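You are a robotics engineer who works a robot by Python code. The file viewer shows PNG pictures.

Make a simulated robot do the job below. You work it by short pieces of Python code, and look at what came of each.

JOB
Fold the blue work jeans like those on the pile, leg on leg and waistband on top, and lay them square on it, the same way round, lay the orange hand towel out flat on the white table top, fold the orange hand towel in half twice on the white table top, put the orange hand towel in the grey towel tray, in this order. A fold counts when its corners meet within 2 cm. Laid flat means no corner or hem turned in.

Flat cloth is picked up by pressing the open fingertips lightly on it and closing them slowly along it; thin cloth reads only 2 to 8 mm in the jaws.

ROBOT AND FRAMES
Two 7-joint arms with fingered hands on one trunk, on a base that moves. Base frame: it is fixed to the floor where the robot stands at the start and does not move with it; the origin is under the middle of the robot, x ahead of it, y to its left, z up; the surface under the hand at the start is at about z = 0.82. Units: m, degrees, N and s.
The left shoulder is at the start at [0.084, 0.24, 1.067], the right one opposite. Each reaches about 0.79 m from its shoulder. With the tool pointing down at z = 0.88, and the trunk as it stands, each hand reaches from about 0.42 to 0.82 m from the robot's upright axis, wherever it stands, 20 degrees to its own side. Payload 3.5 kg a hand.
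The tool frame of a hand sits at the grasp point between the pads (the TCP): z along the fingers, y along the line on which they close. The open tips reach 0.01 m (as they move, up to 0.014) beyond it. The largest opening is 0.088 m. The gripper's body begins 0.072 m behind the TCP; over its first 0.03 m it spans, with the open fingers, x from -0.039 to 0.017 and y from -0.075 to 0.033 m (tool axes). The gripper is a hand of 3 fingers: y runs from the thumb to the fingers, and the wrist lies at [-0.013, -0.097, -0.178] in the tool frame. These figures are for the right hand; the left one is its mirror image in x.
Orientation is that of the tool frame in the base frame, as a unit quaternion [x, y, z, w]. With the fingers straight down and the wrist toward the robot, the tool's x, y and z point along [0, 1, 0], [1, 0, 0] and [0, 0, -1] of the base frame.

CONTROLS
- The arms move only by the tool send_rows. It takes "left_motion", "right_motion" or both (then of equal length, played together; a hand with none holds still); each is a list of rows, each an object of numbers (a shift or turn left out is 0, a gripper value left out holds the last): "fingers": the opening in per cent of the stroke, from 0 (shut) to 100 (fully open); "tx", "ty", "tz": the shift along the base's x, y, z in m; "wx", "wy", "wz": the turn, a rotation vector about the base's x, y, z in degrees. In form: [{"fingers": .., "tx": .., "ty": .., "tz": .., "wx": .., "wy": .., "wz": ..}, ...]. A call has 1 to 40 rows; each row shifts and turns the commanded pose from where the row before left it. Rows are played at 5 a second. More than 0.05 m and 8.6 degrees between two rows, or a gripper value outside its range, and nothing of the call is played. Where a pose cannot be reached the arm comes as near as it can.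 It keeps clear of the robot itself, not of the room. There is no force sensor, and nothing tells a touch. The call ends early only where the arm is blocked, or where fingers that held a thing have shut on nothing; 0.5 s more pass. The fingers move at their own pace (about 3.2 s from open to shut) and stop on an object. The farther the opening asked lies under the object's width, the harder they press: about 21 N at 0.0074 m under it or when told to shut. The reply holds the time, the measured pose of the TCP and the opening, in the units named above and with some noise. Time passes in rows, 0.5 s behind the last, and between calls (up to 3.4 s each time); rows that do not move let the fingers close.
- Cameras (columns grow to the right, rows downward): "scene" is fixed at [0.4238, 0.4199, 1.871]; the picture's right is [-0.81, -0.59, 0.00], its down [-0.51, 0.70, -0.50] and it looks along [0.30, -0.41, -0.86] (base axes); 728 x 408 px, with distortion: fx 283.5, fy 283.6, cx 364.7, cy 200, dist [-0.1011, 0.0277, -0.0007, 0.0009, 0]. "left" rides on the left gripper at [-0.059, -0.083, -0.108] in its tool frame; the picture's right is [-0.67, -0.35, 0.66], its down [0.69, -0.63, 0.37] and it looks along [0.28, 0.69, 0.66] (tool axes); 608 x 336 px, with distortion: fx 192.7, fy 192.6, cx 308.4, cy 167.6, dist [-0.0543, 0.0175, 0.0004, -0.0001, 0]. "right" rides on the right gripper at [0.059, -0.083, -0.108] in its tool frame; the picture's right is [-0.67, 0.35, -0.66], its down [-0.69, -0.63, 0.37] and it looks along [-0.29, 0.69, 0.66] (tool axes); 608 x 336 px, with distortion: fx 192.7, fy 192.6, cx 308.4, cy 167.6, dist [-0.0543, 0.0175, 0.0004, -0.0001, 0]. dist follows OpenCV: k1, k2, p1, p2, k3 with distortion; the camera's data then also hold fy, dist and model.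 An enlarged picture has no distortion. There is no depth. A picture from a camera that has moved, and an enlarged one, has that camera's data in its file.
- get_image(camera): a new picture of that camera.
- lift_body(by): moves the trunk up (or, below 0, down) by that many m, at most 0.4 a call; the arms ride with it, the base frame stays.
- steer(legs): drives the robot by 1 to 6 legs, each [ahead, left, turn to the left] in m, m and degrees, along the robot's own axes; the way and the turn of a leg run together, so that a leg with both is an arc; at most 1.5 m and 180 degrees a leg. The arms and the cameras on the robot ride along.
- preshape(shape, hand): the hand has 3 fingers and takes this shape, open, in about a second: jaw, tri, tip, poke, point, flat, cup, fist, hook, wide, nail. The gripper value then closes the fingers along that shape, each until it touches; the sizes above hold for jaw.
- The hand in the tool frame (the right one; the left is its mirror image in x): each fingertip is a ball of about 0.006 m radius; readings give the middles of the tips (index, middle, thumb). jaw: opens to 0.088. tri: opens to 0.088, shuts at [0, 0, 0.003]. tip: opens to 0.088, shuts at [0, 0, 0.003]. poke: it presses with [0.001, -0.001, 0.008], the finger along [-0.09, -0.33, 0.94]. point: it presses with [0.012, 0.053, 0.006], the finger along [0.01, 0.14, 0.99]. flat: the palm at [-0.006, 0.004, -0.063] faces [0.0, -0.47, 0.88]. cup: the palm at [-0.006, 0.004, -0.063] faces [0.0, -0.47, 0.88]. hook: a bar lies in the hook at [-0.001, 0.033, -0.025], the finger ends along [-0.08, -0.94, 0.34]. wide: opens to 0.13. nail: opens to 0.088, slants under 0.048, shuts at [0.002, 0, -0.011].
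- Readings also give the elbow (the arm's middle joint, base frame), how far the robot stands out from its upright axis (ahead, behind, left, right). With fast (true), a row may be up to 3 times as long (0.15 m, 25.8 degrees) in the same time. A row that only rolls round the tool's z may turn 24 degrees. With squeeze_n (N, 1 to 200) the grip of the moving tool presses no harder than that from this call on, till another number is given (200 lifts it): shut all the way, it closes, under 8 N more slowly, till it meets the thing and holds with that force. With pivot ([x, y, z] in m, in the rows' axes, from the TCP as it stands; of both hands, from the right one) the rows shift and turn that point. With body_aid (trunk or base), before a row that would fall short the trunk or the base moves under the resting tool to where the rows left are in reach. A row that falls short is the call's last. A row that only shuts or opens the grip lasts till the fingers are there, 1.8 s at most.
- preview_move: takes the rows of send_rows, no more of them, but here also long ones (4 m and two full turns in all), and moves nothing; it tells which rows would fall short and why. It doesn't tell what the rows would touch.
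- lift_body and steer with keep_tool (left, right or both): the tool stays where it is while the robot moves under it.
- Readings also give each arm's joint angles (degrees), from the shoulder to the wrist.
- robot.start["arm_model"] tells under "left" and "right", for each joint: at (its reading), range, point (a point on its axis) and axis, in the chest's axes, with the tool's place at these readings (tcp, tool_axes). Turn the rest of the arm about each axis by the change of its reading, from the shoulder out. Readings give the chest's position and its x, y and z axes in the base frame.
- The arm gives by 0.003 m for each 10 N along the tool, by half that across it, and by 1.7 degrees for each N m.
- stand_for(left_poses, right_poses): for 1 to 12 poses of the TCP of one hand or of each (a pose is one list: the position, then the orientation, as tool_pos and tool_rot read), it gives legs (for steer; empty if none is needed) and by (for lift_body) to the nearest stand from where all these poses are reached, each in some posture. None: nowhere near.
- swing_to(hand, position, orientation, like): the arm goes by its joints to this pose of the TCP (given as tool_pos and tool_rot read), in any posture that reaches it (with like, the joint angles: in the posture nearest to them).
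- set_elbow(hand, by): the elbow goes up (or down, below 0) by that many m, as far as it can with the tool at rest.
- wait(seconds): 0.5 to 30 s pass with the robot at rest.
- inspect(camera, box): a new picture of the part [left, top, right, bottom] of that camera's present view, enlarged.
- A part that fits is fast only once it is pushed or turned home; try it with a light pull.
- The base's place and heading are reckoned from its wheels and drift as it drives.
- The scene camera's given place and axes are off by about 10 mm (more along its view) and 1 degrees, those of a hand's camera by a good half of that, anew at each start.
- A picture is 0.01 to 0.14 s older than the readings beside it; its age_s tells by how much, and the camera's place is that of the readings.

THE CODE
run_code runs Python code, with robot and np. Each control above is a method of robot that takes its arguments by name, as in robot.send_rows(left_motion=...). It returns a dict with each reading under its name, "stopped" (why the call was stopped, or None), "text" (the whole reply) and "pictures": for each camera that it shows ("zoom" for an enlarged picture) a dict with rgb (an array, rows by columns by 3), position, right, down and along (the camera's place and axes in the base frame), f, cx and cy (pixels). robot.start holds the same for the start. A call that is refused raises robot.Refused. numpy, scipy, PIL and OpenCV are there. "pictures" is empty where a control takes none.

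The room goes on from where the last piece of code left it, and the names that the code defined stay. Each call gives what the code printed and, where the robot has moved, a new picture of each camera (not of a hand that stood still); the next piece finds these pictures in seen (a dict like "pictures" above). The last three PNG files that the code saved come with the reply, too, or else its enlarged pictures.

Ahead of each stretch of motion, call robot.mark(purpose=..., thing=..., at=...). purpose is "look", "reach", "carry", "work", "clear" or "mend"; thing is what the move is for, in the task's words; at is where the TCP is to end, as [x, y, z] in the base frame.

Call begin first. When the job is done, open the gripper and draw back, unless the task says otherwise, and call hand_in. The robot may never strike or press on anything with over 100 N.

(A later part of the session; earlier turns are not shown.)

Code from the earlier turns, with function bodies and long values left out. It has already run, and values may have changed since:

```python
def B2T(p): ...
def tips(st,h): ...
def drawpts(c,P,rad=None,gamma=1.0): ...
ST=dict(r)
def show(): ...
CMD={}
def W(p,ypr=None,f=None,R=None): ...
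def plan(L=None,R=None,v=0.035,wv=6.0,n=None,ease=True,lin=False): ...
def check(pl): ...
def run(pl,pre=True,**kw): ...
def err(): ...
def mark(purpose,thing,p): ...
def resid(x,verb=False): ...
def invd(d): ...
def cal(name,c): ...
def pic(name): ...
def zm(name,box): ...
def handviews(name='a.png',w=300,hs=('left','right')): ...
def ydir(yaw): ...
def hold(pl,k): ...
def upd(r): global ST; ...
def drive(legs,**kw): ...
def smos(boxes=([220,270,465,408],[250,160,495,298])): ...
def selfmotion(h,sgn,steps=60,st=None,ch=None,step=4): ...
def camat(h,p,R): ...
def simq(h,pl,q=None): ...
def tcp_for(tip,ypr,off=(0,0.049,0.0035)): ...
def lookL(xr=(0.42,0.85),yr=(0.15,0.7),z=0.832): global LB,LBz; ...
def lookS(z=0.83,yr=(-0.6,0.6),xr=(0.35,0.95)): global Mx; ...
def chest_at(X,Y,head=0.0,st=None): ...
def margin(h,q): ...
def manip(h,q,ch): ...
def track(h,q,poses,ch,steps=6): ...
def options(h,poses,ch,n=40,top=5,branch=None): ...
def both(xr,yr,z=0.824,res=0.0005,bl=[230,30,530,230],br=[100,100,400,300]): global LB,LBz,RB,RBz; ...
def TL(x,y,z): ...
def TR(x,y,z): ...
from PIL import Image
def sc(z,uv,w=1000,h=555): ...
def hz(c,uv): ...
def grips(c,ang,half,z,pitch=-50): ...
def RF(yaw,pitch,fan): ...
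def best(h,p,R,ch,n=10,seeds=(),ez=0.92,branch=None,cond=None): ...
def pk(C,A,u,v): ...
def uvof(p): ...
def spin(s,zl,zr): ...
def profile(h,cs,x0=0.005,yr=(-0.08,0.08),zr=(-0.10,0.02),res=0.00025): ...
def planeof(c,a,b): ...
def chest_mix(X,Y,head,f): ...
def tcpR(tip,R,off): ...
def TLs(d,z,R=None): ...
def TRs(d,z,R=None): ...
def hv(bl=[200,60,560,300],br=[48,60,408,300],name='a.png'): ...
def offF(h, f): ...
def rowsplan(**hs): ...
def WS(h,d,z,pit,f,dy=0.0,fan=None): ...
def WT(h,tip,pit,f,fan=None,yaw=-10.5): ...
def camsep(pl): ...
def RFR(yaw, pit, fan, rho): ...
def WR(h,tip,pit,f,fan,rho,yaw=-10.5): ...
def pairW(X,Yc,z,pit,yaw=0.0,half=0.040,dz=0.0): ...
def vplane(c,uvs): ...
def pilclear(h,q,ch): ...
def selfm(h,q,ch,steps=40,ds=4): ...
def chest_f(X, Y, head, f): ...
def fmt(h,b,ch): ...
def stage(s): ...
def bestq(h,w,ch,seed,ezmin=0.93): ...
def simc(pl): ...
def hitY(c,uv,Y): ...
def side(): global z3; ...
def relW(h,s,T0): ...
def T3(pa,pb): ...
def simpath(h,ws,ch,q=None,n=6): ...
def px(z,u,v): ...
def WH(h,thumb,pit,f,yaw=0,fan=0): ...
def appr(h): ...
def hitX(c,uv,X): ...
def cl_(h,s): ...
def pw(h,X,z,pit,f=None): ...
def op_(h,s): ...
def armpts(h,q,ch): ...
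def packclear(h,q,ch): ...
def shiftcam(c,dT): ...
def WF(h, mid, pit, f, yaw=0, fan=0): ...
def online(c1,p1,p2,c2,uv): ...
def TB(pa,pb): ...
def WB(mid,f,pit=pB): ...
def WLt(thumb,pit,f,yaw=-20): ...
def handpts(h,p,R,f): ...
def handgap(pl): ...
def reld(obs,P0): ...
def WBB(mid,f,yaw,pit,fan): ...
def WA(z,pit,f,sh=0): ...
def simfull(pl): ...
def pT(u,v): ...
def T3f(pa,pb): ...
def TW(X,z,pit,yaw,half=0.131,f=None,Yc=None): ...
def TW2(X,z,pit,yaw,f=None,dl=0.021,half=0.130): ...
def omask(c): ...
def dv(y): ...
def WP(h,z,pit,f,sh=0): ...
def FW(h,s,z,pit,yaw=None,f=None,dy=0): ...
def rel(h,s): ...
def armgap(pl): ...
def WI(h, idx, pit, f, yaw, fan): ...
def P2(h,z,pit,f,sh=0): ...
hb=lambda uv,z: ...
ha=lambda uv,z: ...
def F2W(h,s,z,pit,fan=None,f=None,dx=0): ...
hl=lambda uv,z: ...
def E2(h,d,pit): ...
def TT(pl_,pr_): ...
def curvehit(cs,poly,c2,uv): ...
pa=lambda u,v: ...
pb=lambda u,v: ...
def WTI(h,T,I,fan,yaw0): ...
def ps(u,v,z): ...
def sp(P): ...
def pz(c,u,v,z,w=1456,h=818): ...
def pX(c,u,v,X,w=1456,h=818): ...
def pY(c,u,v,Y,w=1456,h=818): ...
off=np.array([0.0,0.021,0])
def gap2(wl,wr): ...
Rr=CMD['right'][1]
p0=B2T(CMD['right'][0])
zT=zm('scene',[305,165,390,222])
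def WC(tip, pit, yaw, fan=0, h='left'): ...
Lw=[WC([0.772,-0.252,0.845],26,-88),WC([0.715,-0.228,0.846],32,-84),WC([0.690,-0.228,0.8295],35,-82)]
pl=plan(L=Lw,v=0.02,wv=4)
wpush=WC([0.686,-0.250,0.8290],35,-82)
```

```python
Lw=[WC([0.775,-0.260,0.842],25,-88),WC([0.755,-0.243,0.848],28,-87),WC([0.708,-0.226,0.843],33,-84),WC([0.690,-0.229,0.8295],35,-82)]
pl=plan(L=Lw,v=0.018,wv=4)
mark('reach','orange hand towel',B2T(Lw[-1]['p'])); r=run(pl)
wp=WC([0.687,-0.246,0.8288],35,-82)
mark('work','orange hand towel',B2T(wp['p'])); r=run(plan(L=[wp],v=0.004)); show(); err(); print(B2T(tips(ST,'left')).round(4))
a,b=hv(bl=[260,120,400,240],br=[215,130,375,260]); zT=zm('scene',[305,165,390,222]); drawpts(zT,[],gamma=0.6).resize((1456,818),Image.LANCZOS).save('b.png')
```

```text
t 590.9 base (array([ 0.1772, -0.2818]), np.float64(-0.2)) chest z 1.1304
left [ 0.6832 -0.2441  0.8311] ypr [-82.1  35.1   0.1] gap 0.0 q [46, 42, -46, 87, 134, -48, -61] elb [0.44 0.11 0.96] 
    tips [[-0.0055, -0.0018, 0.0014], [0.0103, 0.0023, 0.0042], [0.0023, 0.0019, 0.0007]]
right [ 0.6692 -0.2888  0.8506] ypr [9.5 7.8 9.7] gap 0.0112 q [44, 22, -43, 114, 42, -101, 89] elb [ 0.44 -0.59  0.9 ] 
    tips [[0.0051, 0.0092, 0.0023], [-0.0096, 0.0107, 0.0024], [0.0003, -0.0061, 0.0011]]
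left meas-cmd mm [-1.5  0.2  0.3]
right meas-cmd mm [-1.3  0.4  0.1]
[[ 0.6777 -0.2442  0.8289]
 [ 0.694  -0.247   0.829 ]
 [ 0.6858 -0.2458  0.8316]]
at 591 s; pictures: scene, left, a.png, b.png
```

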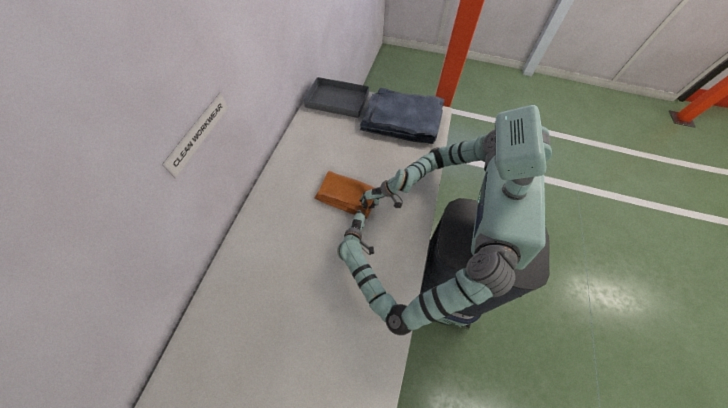

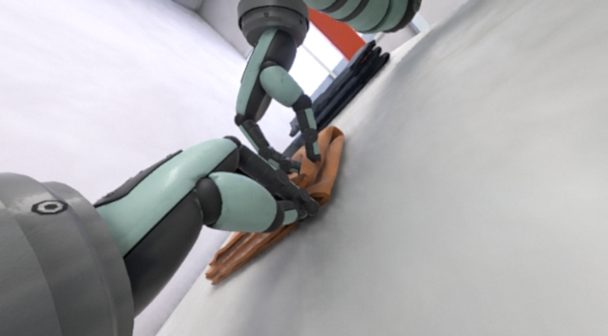

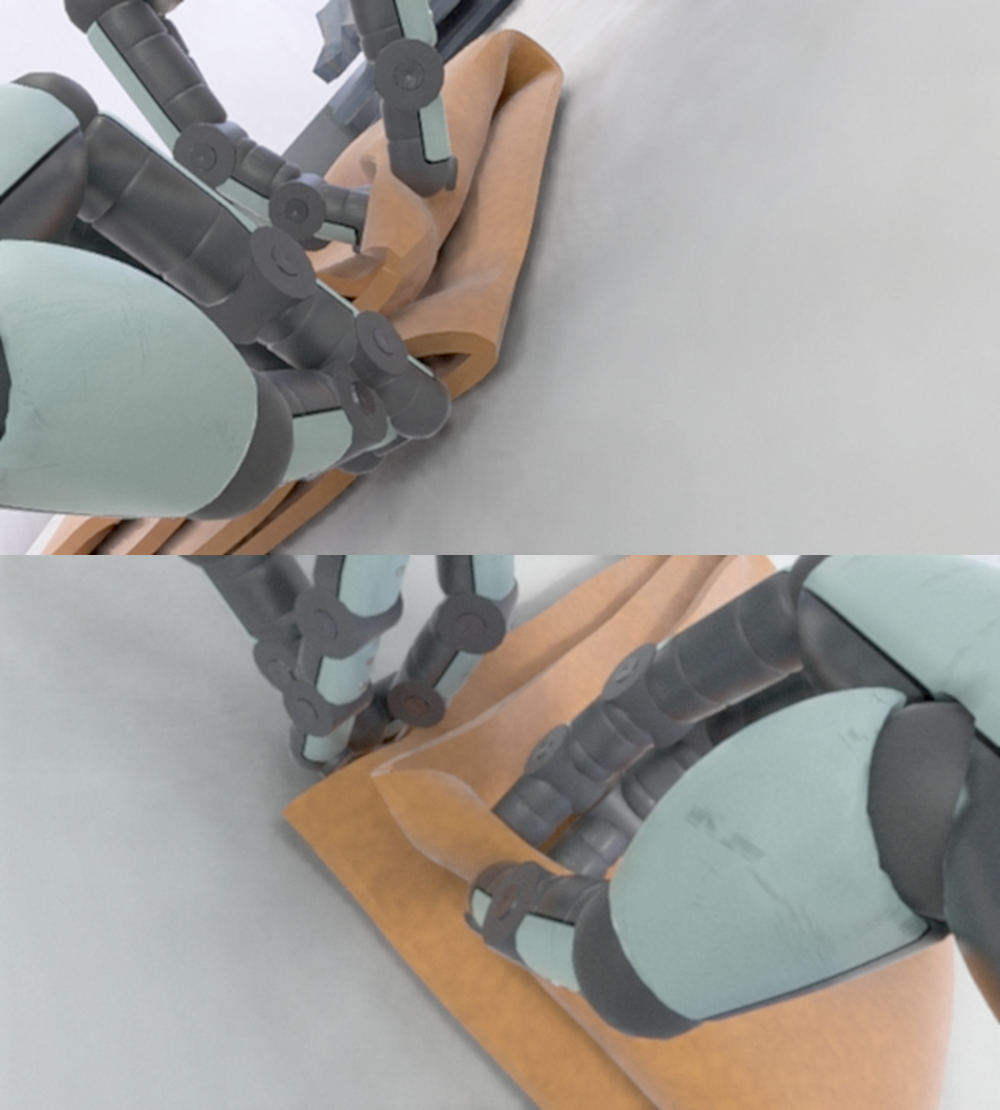

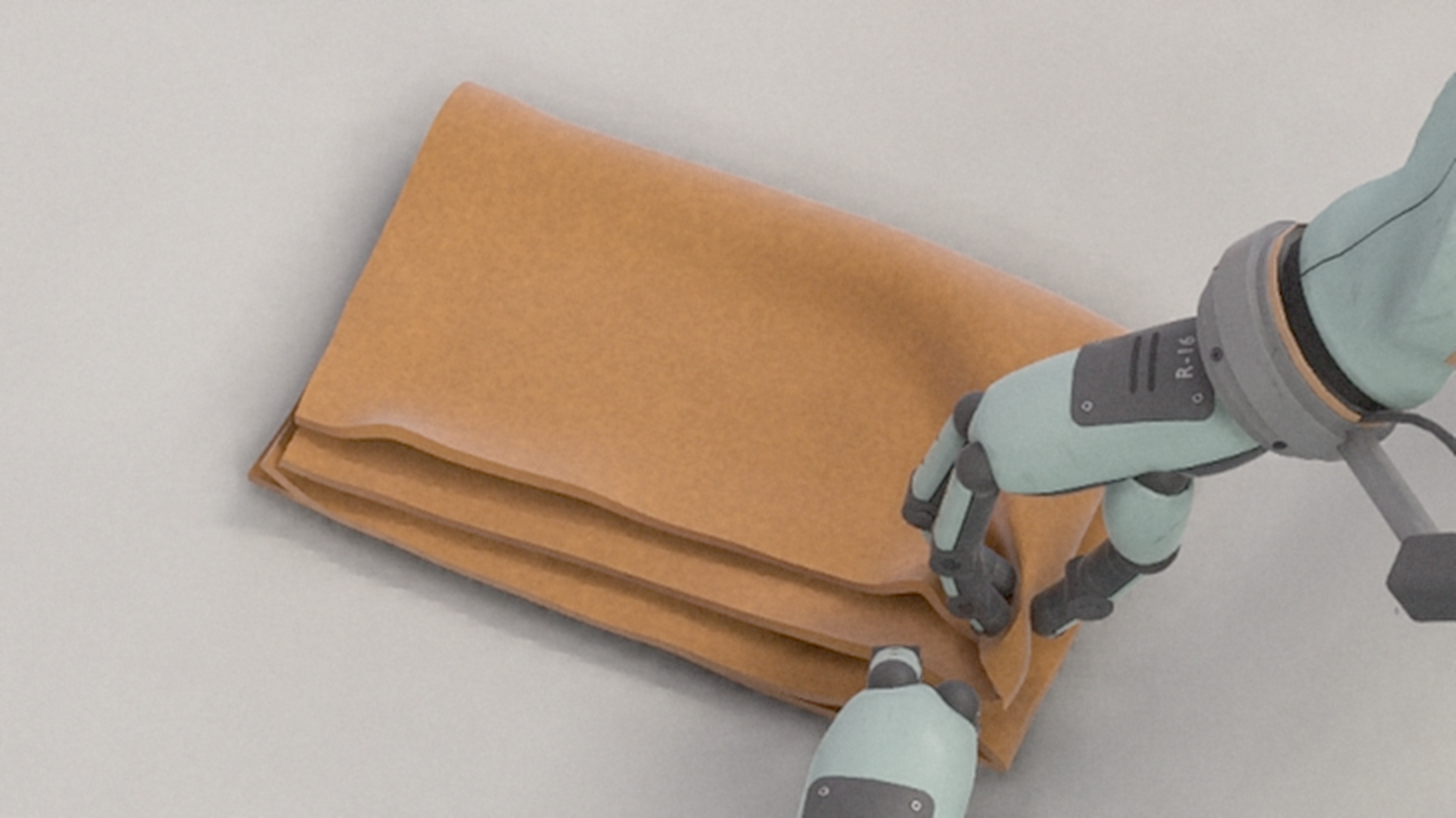

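```python
p0=B2T(CMD['right'][0]); Rr=CMD['right'][1]
pd=p0+[0,0.002,-0.005]
ws=[W(p0+[0,0.001,-0.002],R=Rr,f=0),W(pd,R=Rr,f=0)]
d=B2T(Rr[:,1])
for f,dz in zip([8,16,21,26,30,33,36,38],[0,0,0.0005,0.002,0.006,0.012,0.020,0.028]):
    s=max(0,(f-12))/100*0.0435
    ws.append(W(pd-d*s*0.85+[0,-dz*0.3,dz],R=Rr,f=f))
pl=rowsplan(right=ws); print(handgap(pl))
mark('clear','orange hand towel',B2T(ws[-1]['p'])); r=run(pl); show()
a,b=hv(bl=[260,120,400,240],br=[215,130,375,260]); zT=zm('scene',[305,165,390,222]); drawpts(zT,[],gamma=0.6).resize((1456,818),Image.LANCZOS).save('b.png')
```

```text
[0.015, 0.013, 0.013, 0.012, 0.012, 0.013, 0.014, 0.016, 0.019, 0.023]
t 593.5 base (array([ 0.1772, -0.2818]), np.float64(-0.2)) chest z 1.1304
left [ 0.6833 -0.2439  0.8311] ypr [-82.1  35.1   0.1] gap 0.0 q [46, 42, -46, 87, 134, -48, -61] elb [0.44 0.11 0.96] 
    tips [[-0.0052, -0.0035, 0.0017], [0.0103, 0.0023, 0.0042], [0.0023, 0.0019, 0.0007]]
right [ 0.6603 -0.2964  0.8726] ypr [9.6 7.8 9.9] gap 0.0314 q [44, 22, -40, 118, 47, -107, 90] elb [ 0.44 -0.59  0.9 ] 
    tips [[0.0053, 0.0225, 0.0036], [-0.0098, 0.0222, 0.0032], [-0.0002, -0.0226, 0.0035]]
at 593 s; pictures: scene, right, a.png, b.png
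```

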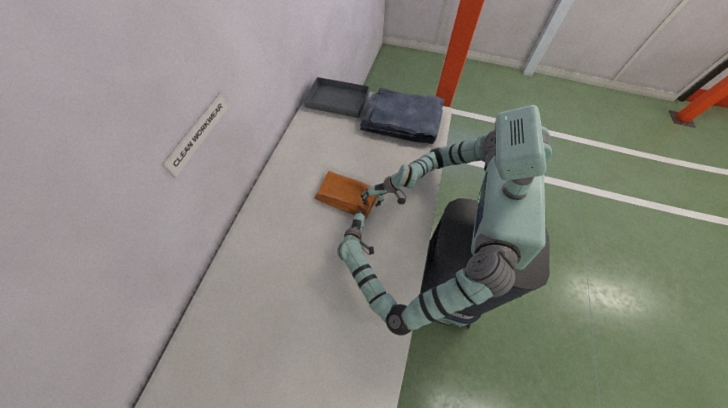

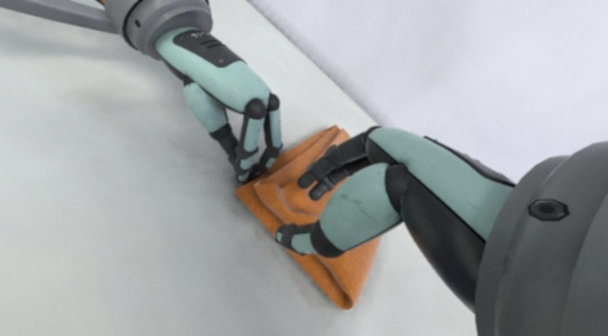

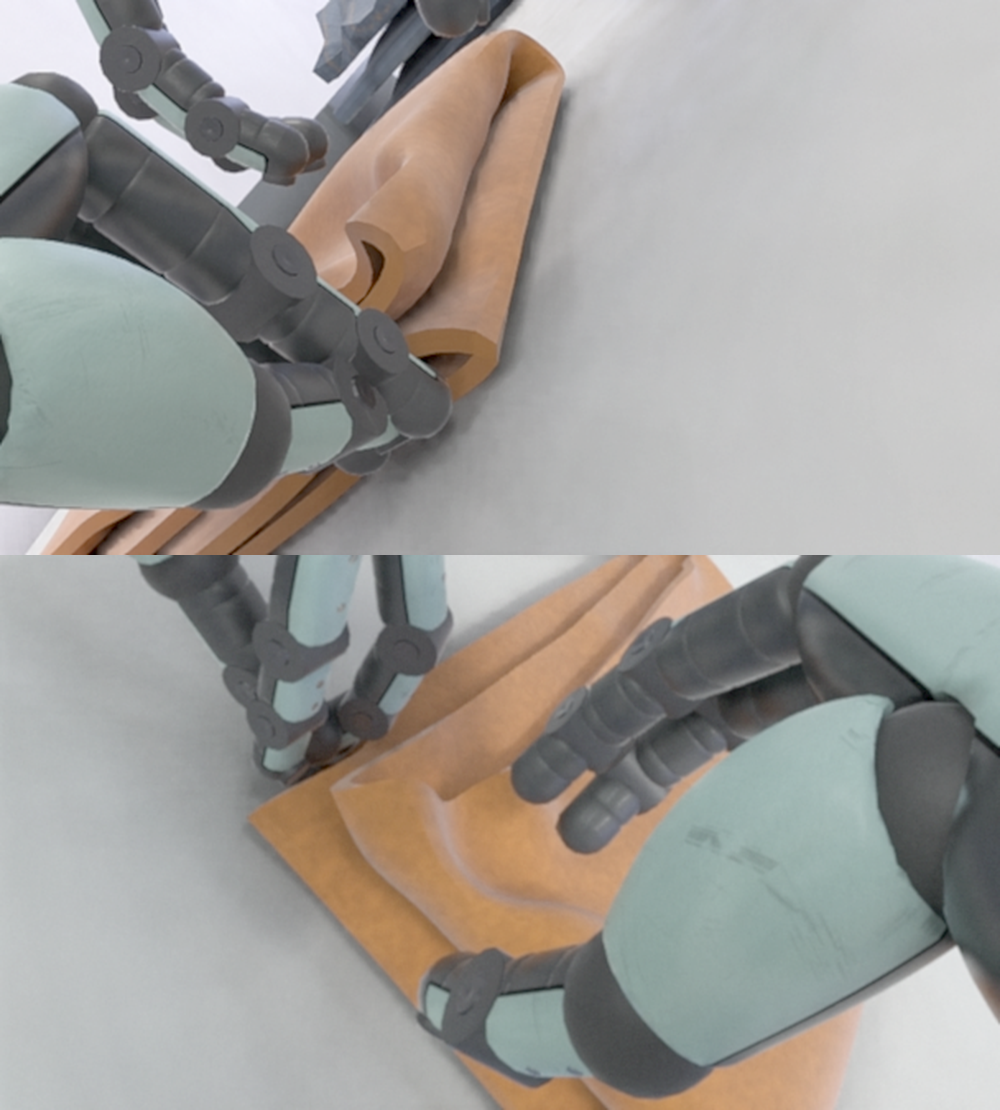

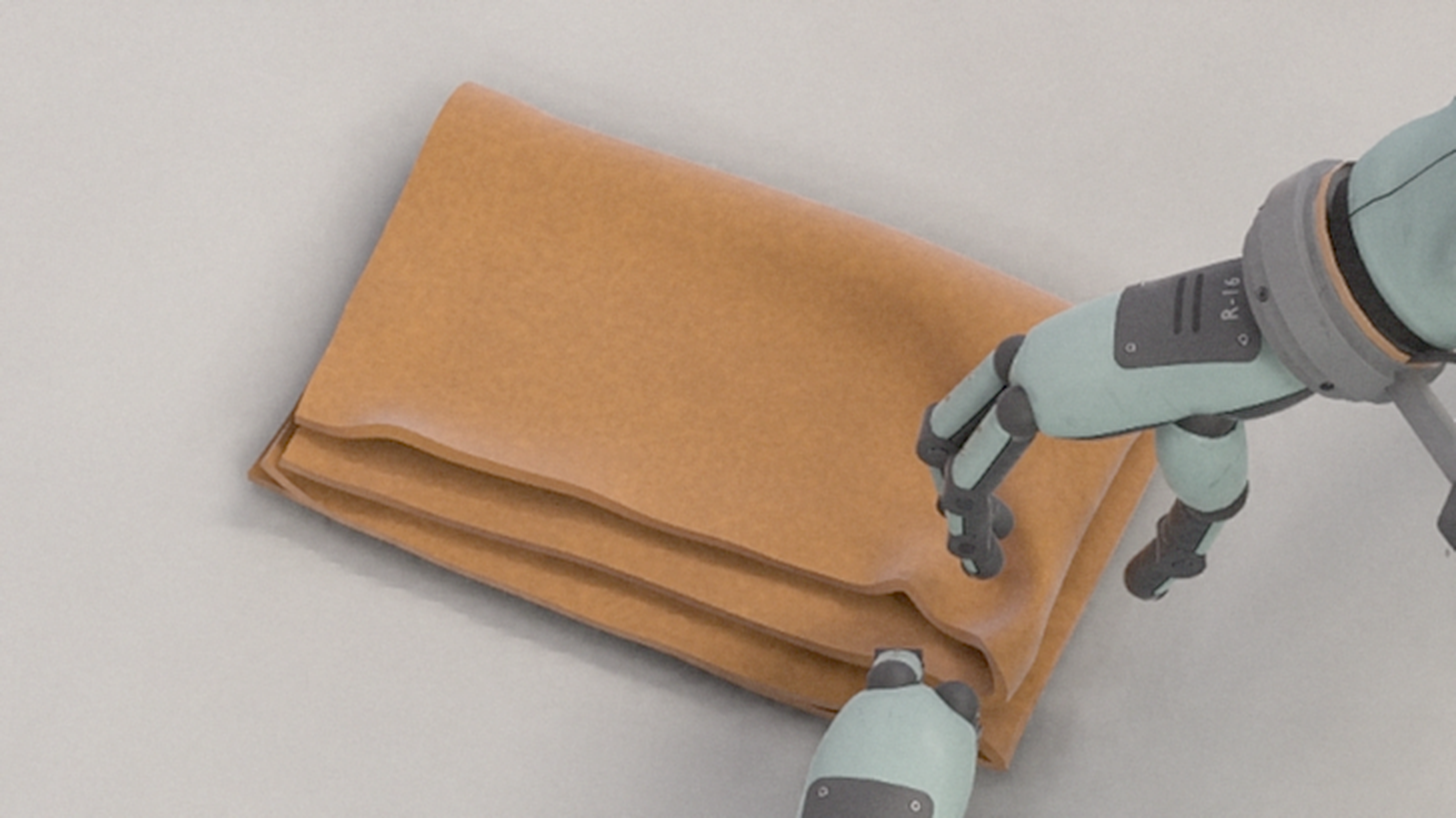

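```python
print('flip',T3((408,250),(331,790)),'bot',T3((498,358),(247,818)))
Lw=[WC([0.687,-0.238,0.838],34,-82),WC([0.684,-0.248,0.866],28,-80),WC([0.681,-0.270,0.866],22,-78)]
Rw=[W([0.70,-0.315,0.892],R=RF(12,9,8),f=40),W([0.80,-0.31,0.895],R=RF(18,12,2),f=45),WH('right',[0.866,-0.305,0.872],15,45,20,0)]
pl=plan(L=Lw,R=Rw,v=0.028,wv=5); print(len(pl['left']['rows']),check(pl),handgap(pl)); simfull(pl)
```

```text
flip (array([ 0.6657, -0.2577,  0.8455]), array([0.0005, 0.0005])) bot (array([ 0.6635, -0.2475,  0.8237]), array([0.0015, 0.0015]))
11 ['every row is in reach'] [0.029, 0.044, 0.057, 0.062, 0.047, 0.029, 0.02, 0.019, 0.027, 0.037, 0.044]
left maxerr 0.0001 minmargin 30 maxdq 5 tabl 0.089 pack 0.581
     [46, 42, -45, 86, 134, -49, -61] [0.44, 0.11, 0.96]
     [47, 44, -46, 88, 134, -49, -59] [0.45, 0.12, 0.97]
     [52, 47, -50, 92, 129, -45, -51] [0.46, 0.13, 0.99]
     [56, 49, -54, 95, 123, -41, -43] [0.47, 0.13, 1.01]
     [60, 49, -59, 97, 116, -38, -34] [0.48, 0.12, 1.02]
     [63, 49, -62, 97, 112, -37, -29] [0.49, 0.12, 1.03]
     [63, 49, -62, 97, 112, -37, -29] [0.49, 0.12, 1.03]
right maxerr 0.0 minmargin 27 maxdq 9 tabl 0.092 pack 0.134
     [45, 23, -40, 117, 47, -105, 88] [0.45, -0.6, 0.91]
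     [49, 26, -37, 111, 51, -99, 80] [0.47, -0.61, 0.93]
     [55, 26, -38, 99, 49, -89, 70] [0.49, -0.6, 0.95]
     [62, 24, -39, 85, 48, -78, 60] [0.51, -0.58, 0.98]
     [68, 21, -41, 69, 45, -65, 50] [0.52, -0.55, 1.0]
     [71, 18, -42, 57, 45, -57, 44] [0.53, -0.53, 1.01]
     [71, 18, -42, 57, 45, -57, 44] [0.53, -0.53, 1.01]
at 593 s; pictures: scene
```

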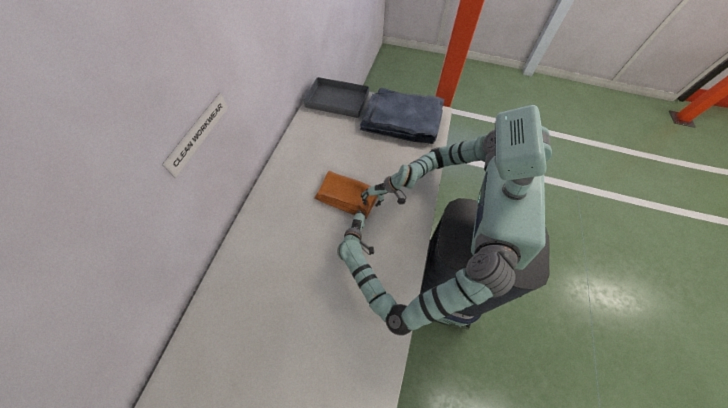

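```python
Rw=[W([0.70,-0.325,0.892],R=RF(14,9,10),f=40),W([0.80,-0.33,0.895],R=RF(22,12,8),f=45),WH('right',[0.866,-0.305,0.872],15,45,20,0)]
pl=plan(L=Lw,R=Rw,v=0.028,wv=5); print(handgap(pl))
mark('reach','orange hand towel',B2T(Rw[-1]['p'])); r=run(pl); show()
a,b=hv(bl=[200,120,400,310],br=[200,120,400,270]); zT=zm('scene',[305,165,390,222]); drawpts(zT,[],gamma=0.6).resize((1456,818),Image.LANCZOS).save('b.png')
```

```text
[0.031, 0.048, 0.064, 0.076, 0.073, 0.062, 0.054, 0.042, 0.036, 0.039, 0.044]
t 596.1 base (array([ 0.1772, -0.2818]), np.float64(-0.2)) chest z 1.1301
left [ 0.6777 -0.269   0.8682] ypr [-78.1  21.7  -0.3] gap 0.0 q [63, 49, -62, 99, 110, -38, -27] elb [0.49 0.12 1.03] 
    tips [[-0.0074, 0.0002, 0.0031], [0.0095, 0.0031, 0.0042], [0.0017, -0.0006, -0.0002]]
right [ 0.8887 -0.2964  0.8814] ypr [20.3 14.9 -0.1] gap 0.0382 q [70, 17, -39, 60, 44, -60, 43] elb [ 0.53 -0.53  1.01] 
    tips [[0.0046, 0.0265, 0.0048], [-0.0096, 0.0264, 0.0041], [-0.0004, -0.0251, 0.0027]]
at 596 s; pictures: scene, right, left, a.png, b.png
```

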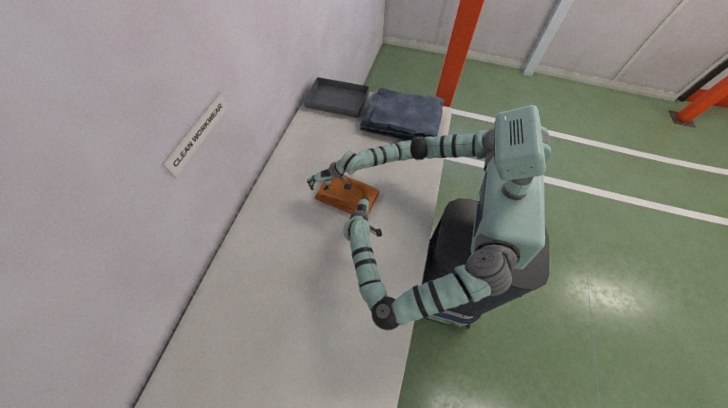

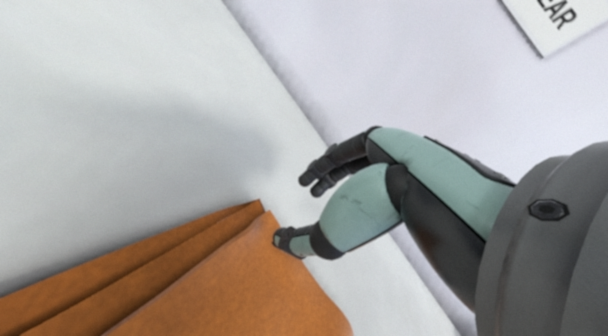

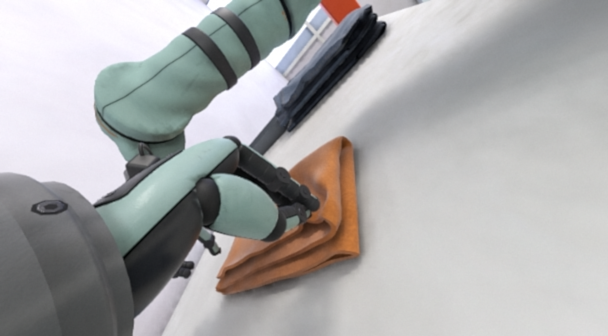

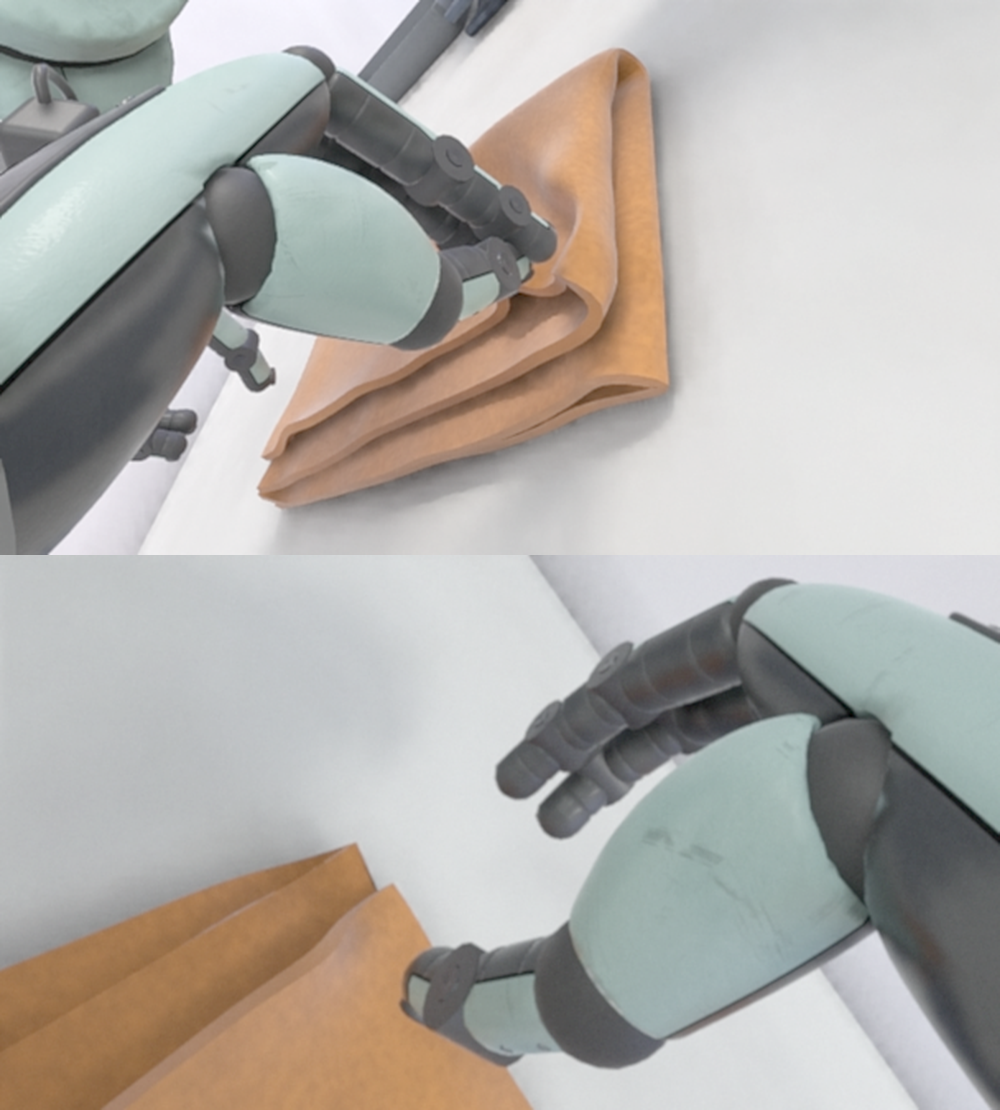

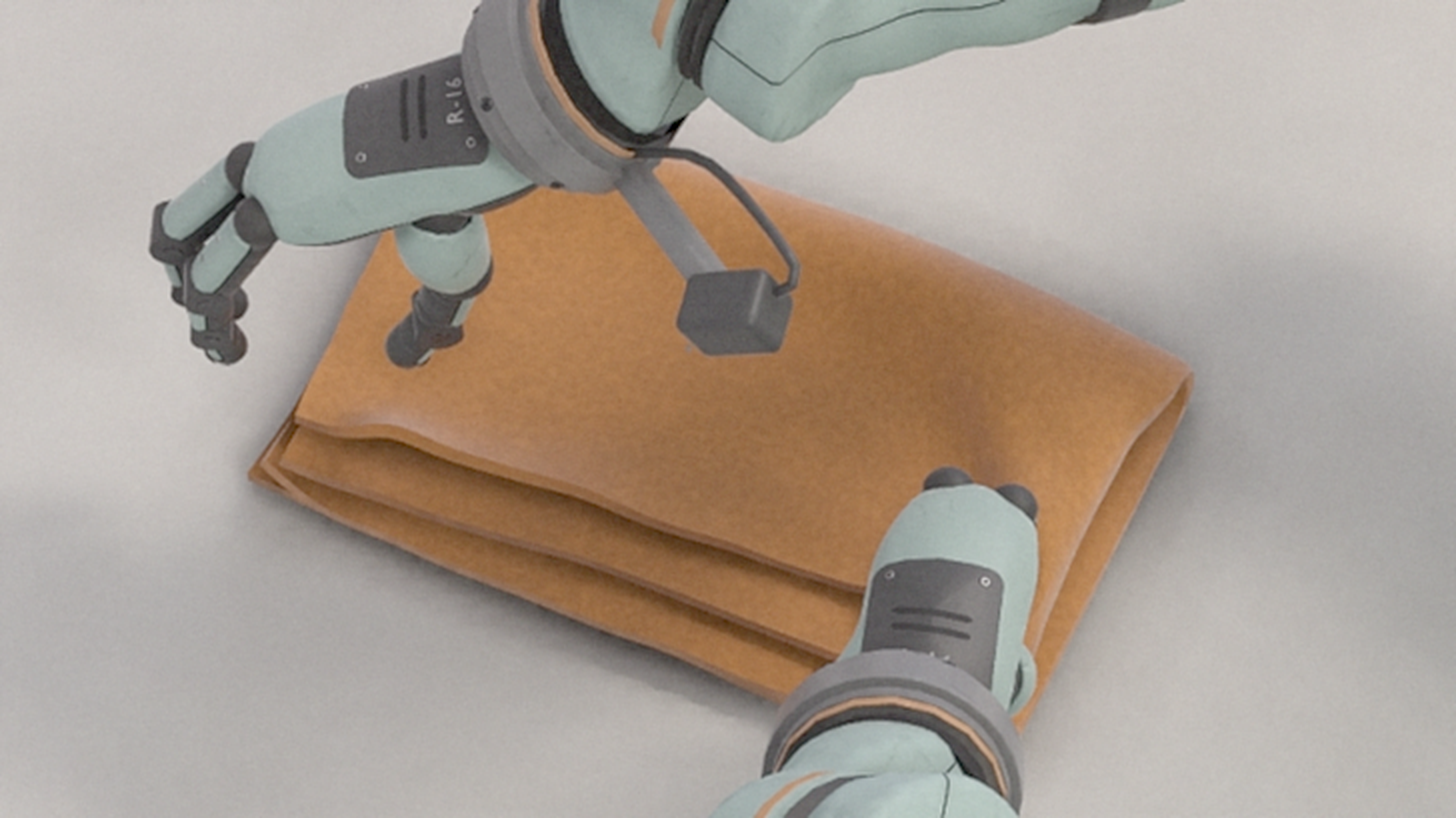

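```python
print('flip',ha((598,312),0.845),ha((598,312),0.843),'bot',ha((668,388),0.822),ha((668,388),0.824))
print('L4',T3((263,456),(393,884)),'L3',T3((259,489),(357,845)))
print('L4 edge',hb((310,950),0.85),hb((200,1025),0.842),hb((105,1108),0.842))
a,b=hv(bl=[205,262,255,302],br=[235,185,295,235])
```

```text
flip [0.6709, -0.2601, 0.845] [0.6726, -0.262, 0.843] bot [0.6683, -0.2478, 0.822] [0.6669, -0.2465, 0.824]
L4 (array([ 0.8933, -0.2866,  0.847 ]), array([0.001, 0.001])) L3 (array([ 0.8956, -0.274 ,  0.842 ]), array([0.0011, 0.0011]))
L4 edge [0.862, -0.2861, 0.85] [0.8413, -0.2853, 0.842] [0.8229, -0.2867, 0.842]
at 596 s; pictures: a.png
```

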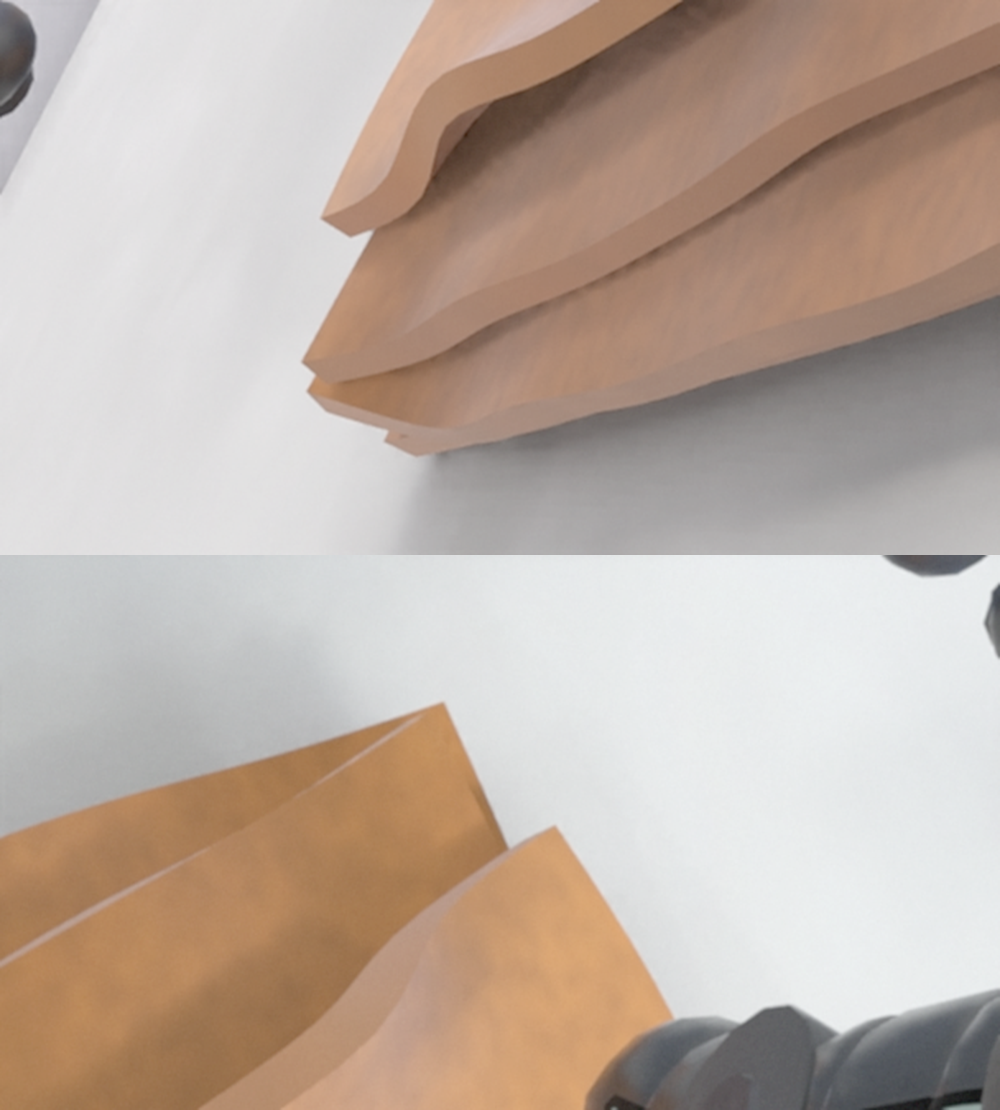

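```python
wl=WC([0.683,-0.270,0.8415],22,-78)
TH=np.array([0.862,-0.300,0.8425])
w1=WH('right',TH+[-0.001,-0.001,0.012],15,45,24,0); w2=WH('right',TH,15,45,25,0)
pl=plan(L=[WC([0.682,-0.270,0.852],22,-78),wl],R=[w1,w2],v=0.008); print(len(pl['left']['rows']),min(handgap(pl)))
mark('work','orange hand towel',B2T(w2['p'])); r=run(hold(pl,1)); err(); print(B2T(tips(ST,'right')).round(4),B2T(tips(ST,'left')).round(4))
a,b=hv(bl=[200,150,400,310],br=[200,150,360,270]); zT=zm('scene',[305,165,390,222]); drawpts(zT,[],gamma=0.6).resize((1456,818),Image.LANCZOS).save('b.png')
```

```text
6 0.036
left meas-cmd mm [-0.9 -0.1  0.2]
right meas-cmd mm [-0.4  0.8  0.2]
[[ 0.9064 -0.2732  0.854 ]
 [ 0.9122 -0.2861  0.8546]
 [ 0.8614 -0.2991  0.842 ]] [[ 0.674  -0.268   0.8408]
 [ 0.6911 -0.2697  0.8407]
 [ 0.6831 -0.2707  0.8442]]
at 598 s; pictures: scene, right, left, a.png, b.png
```

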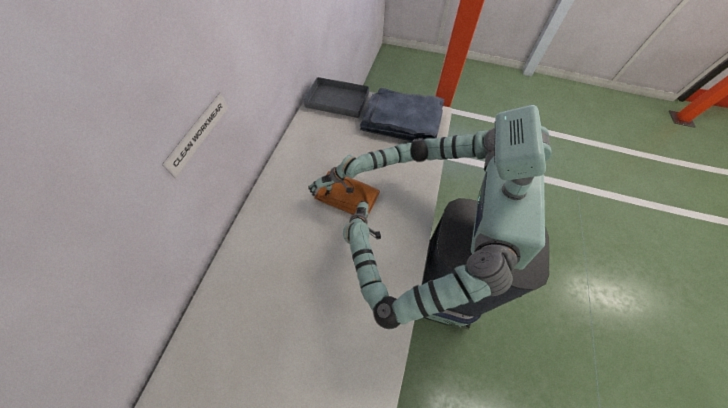

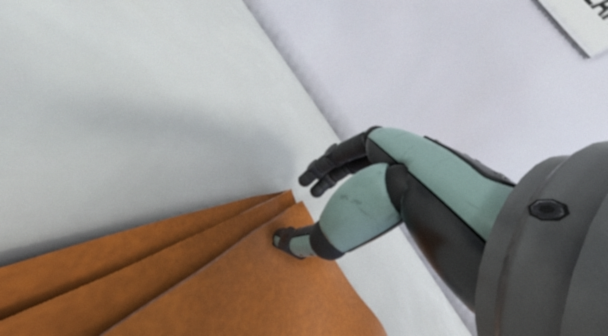

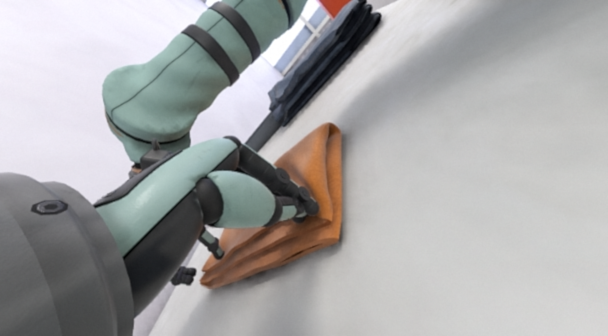

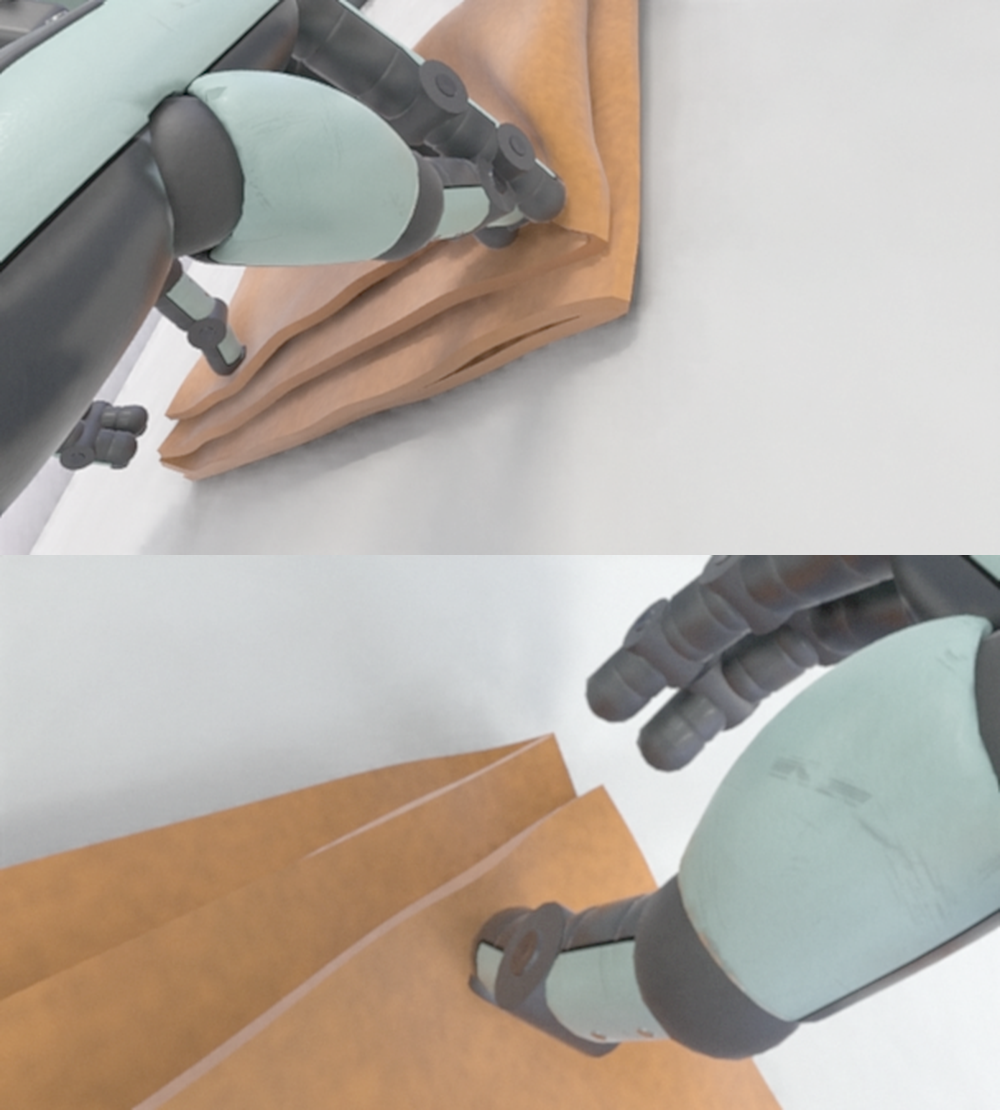

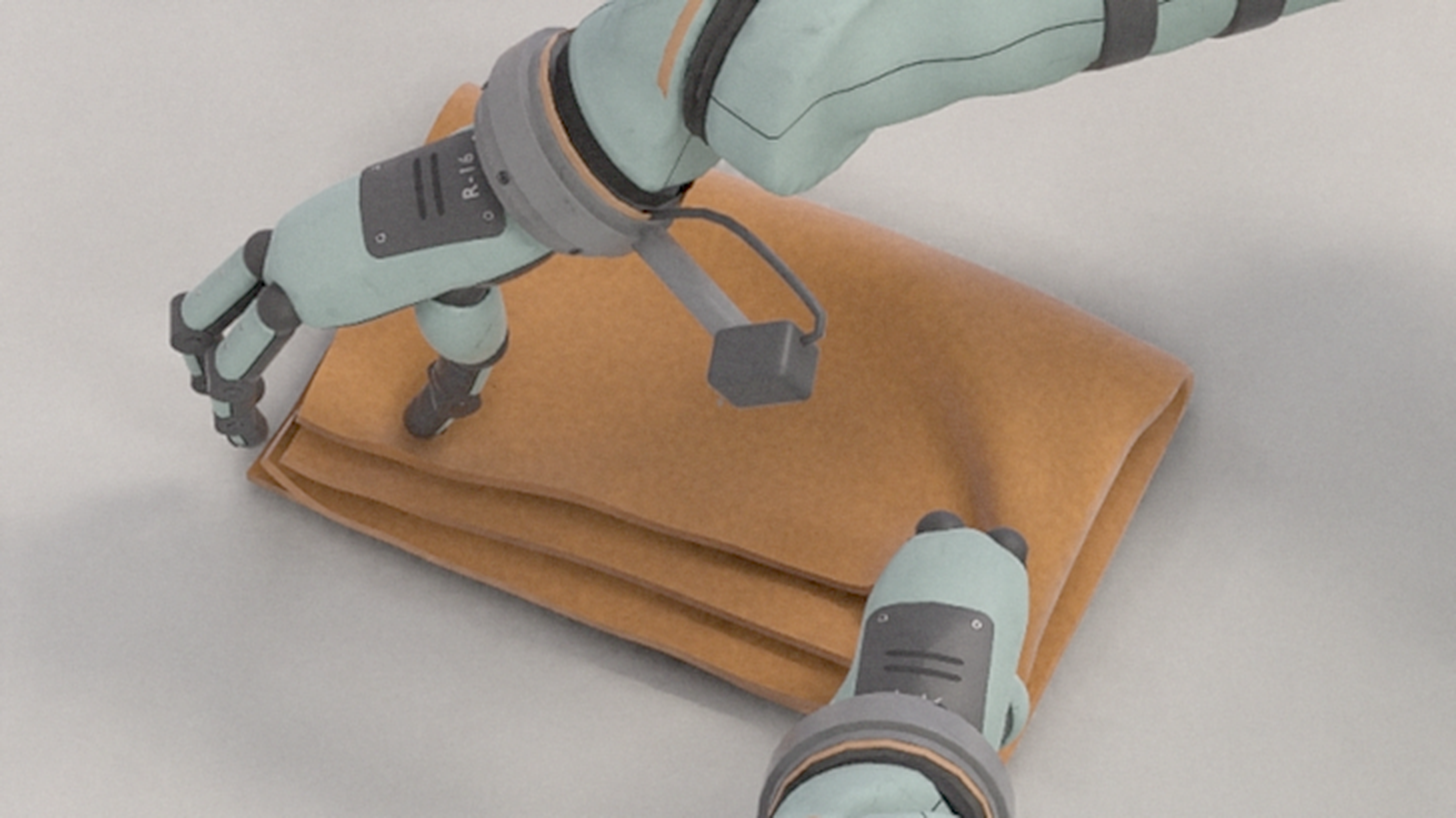

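```python
wl=WC([0.683,-0.270,0.8393],22,-78)
ws=[WH('right',TH+[dx,0,dz],15,45,25,0) for dx,dz in [(0,-0.0008),(0,-0.0012),(0.002,-0.0012),(0.005,-0.0012),(0.008,-0.0012),(0.011,-0.0012),(0.0135,-0.0012)]]
pl=rowsplan(left=[wl]*len(ws),right=ws); r=run(pl); err(); print(B2T(tips(ST,'right')).round(4),B2T(tips(ST,'left')).round(4))
a,b=hv(bl=[190,230,290,300],br=[220,170,340,260]); zT=zm('scene',[305,165,390,222]); drawpts(zT,[],gamma=0.6).resize((1456,818),Image.LANCZOS).save('b.png')
```

```text
left meas-cmd mm [-1.4 -0.1  0.8]
right meas-cmd mm [-0.7  0.7  0.1]
[[ 0.9196 -0.2732  0.8527]
 [ 0.9254 -0.2862  0.8533]
 [ 0.8746 -0.2992  0.8406]] [[ 0.6732 -0.2676  0.8405]
 [ 0.6911 -0.2694  0.8395]
 [ 0.6819 -0.2727  0.8433]]
at 600 s; pictures: scene, right, a.png, b.png
```

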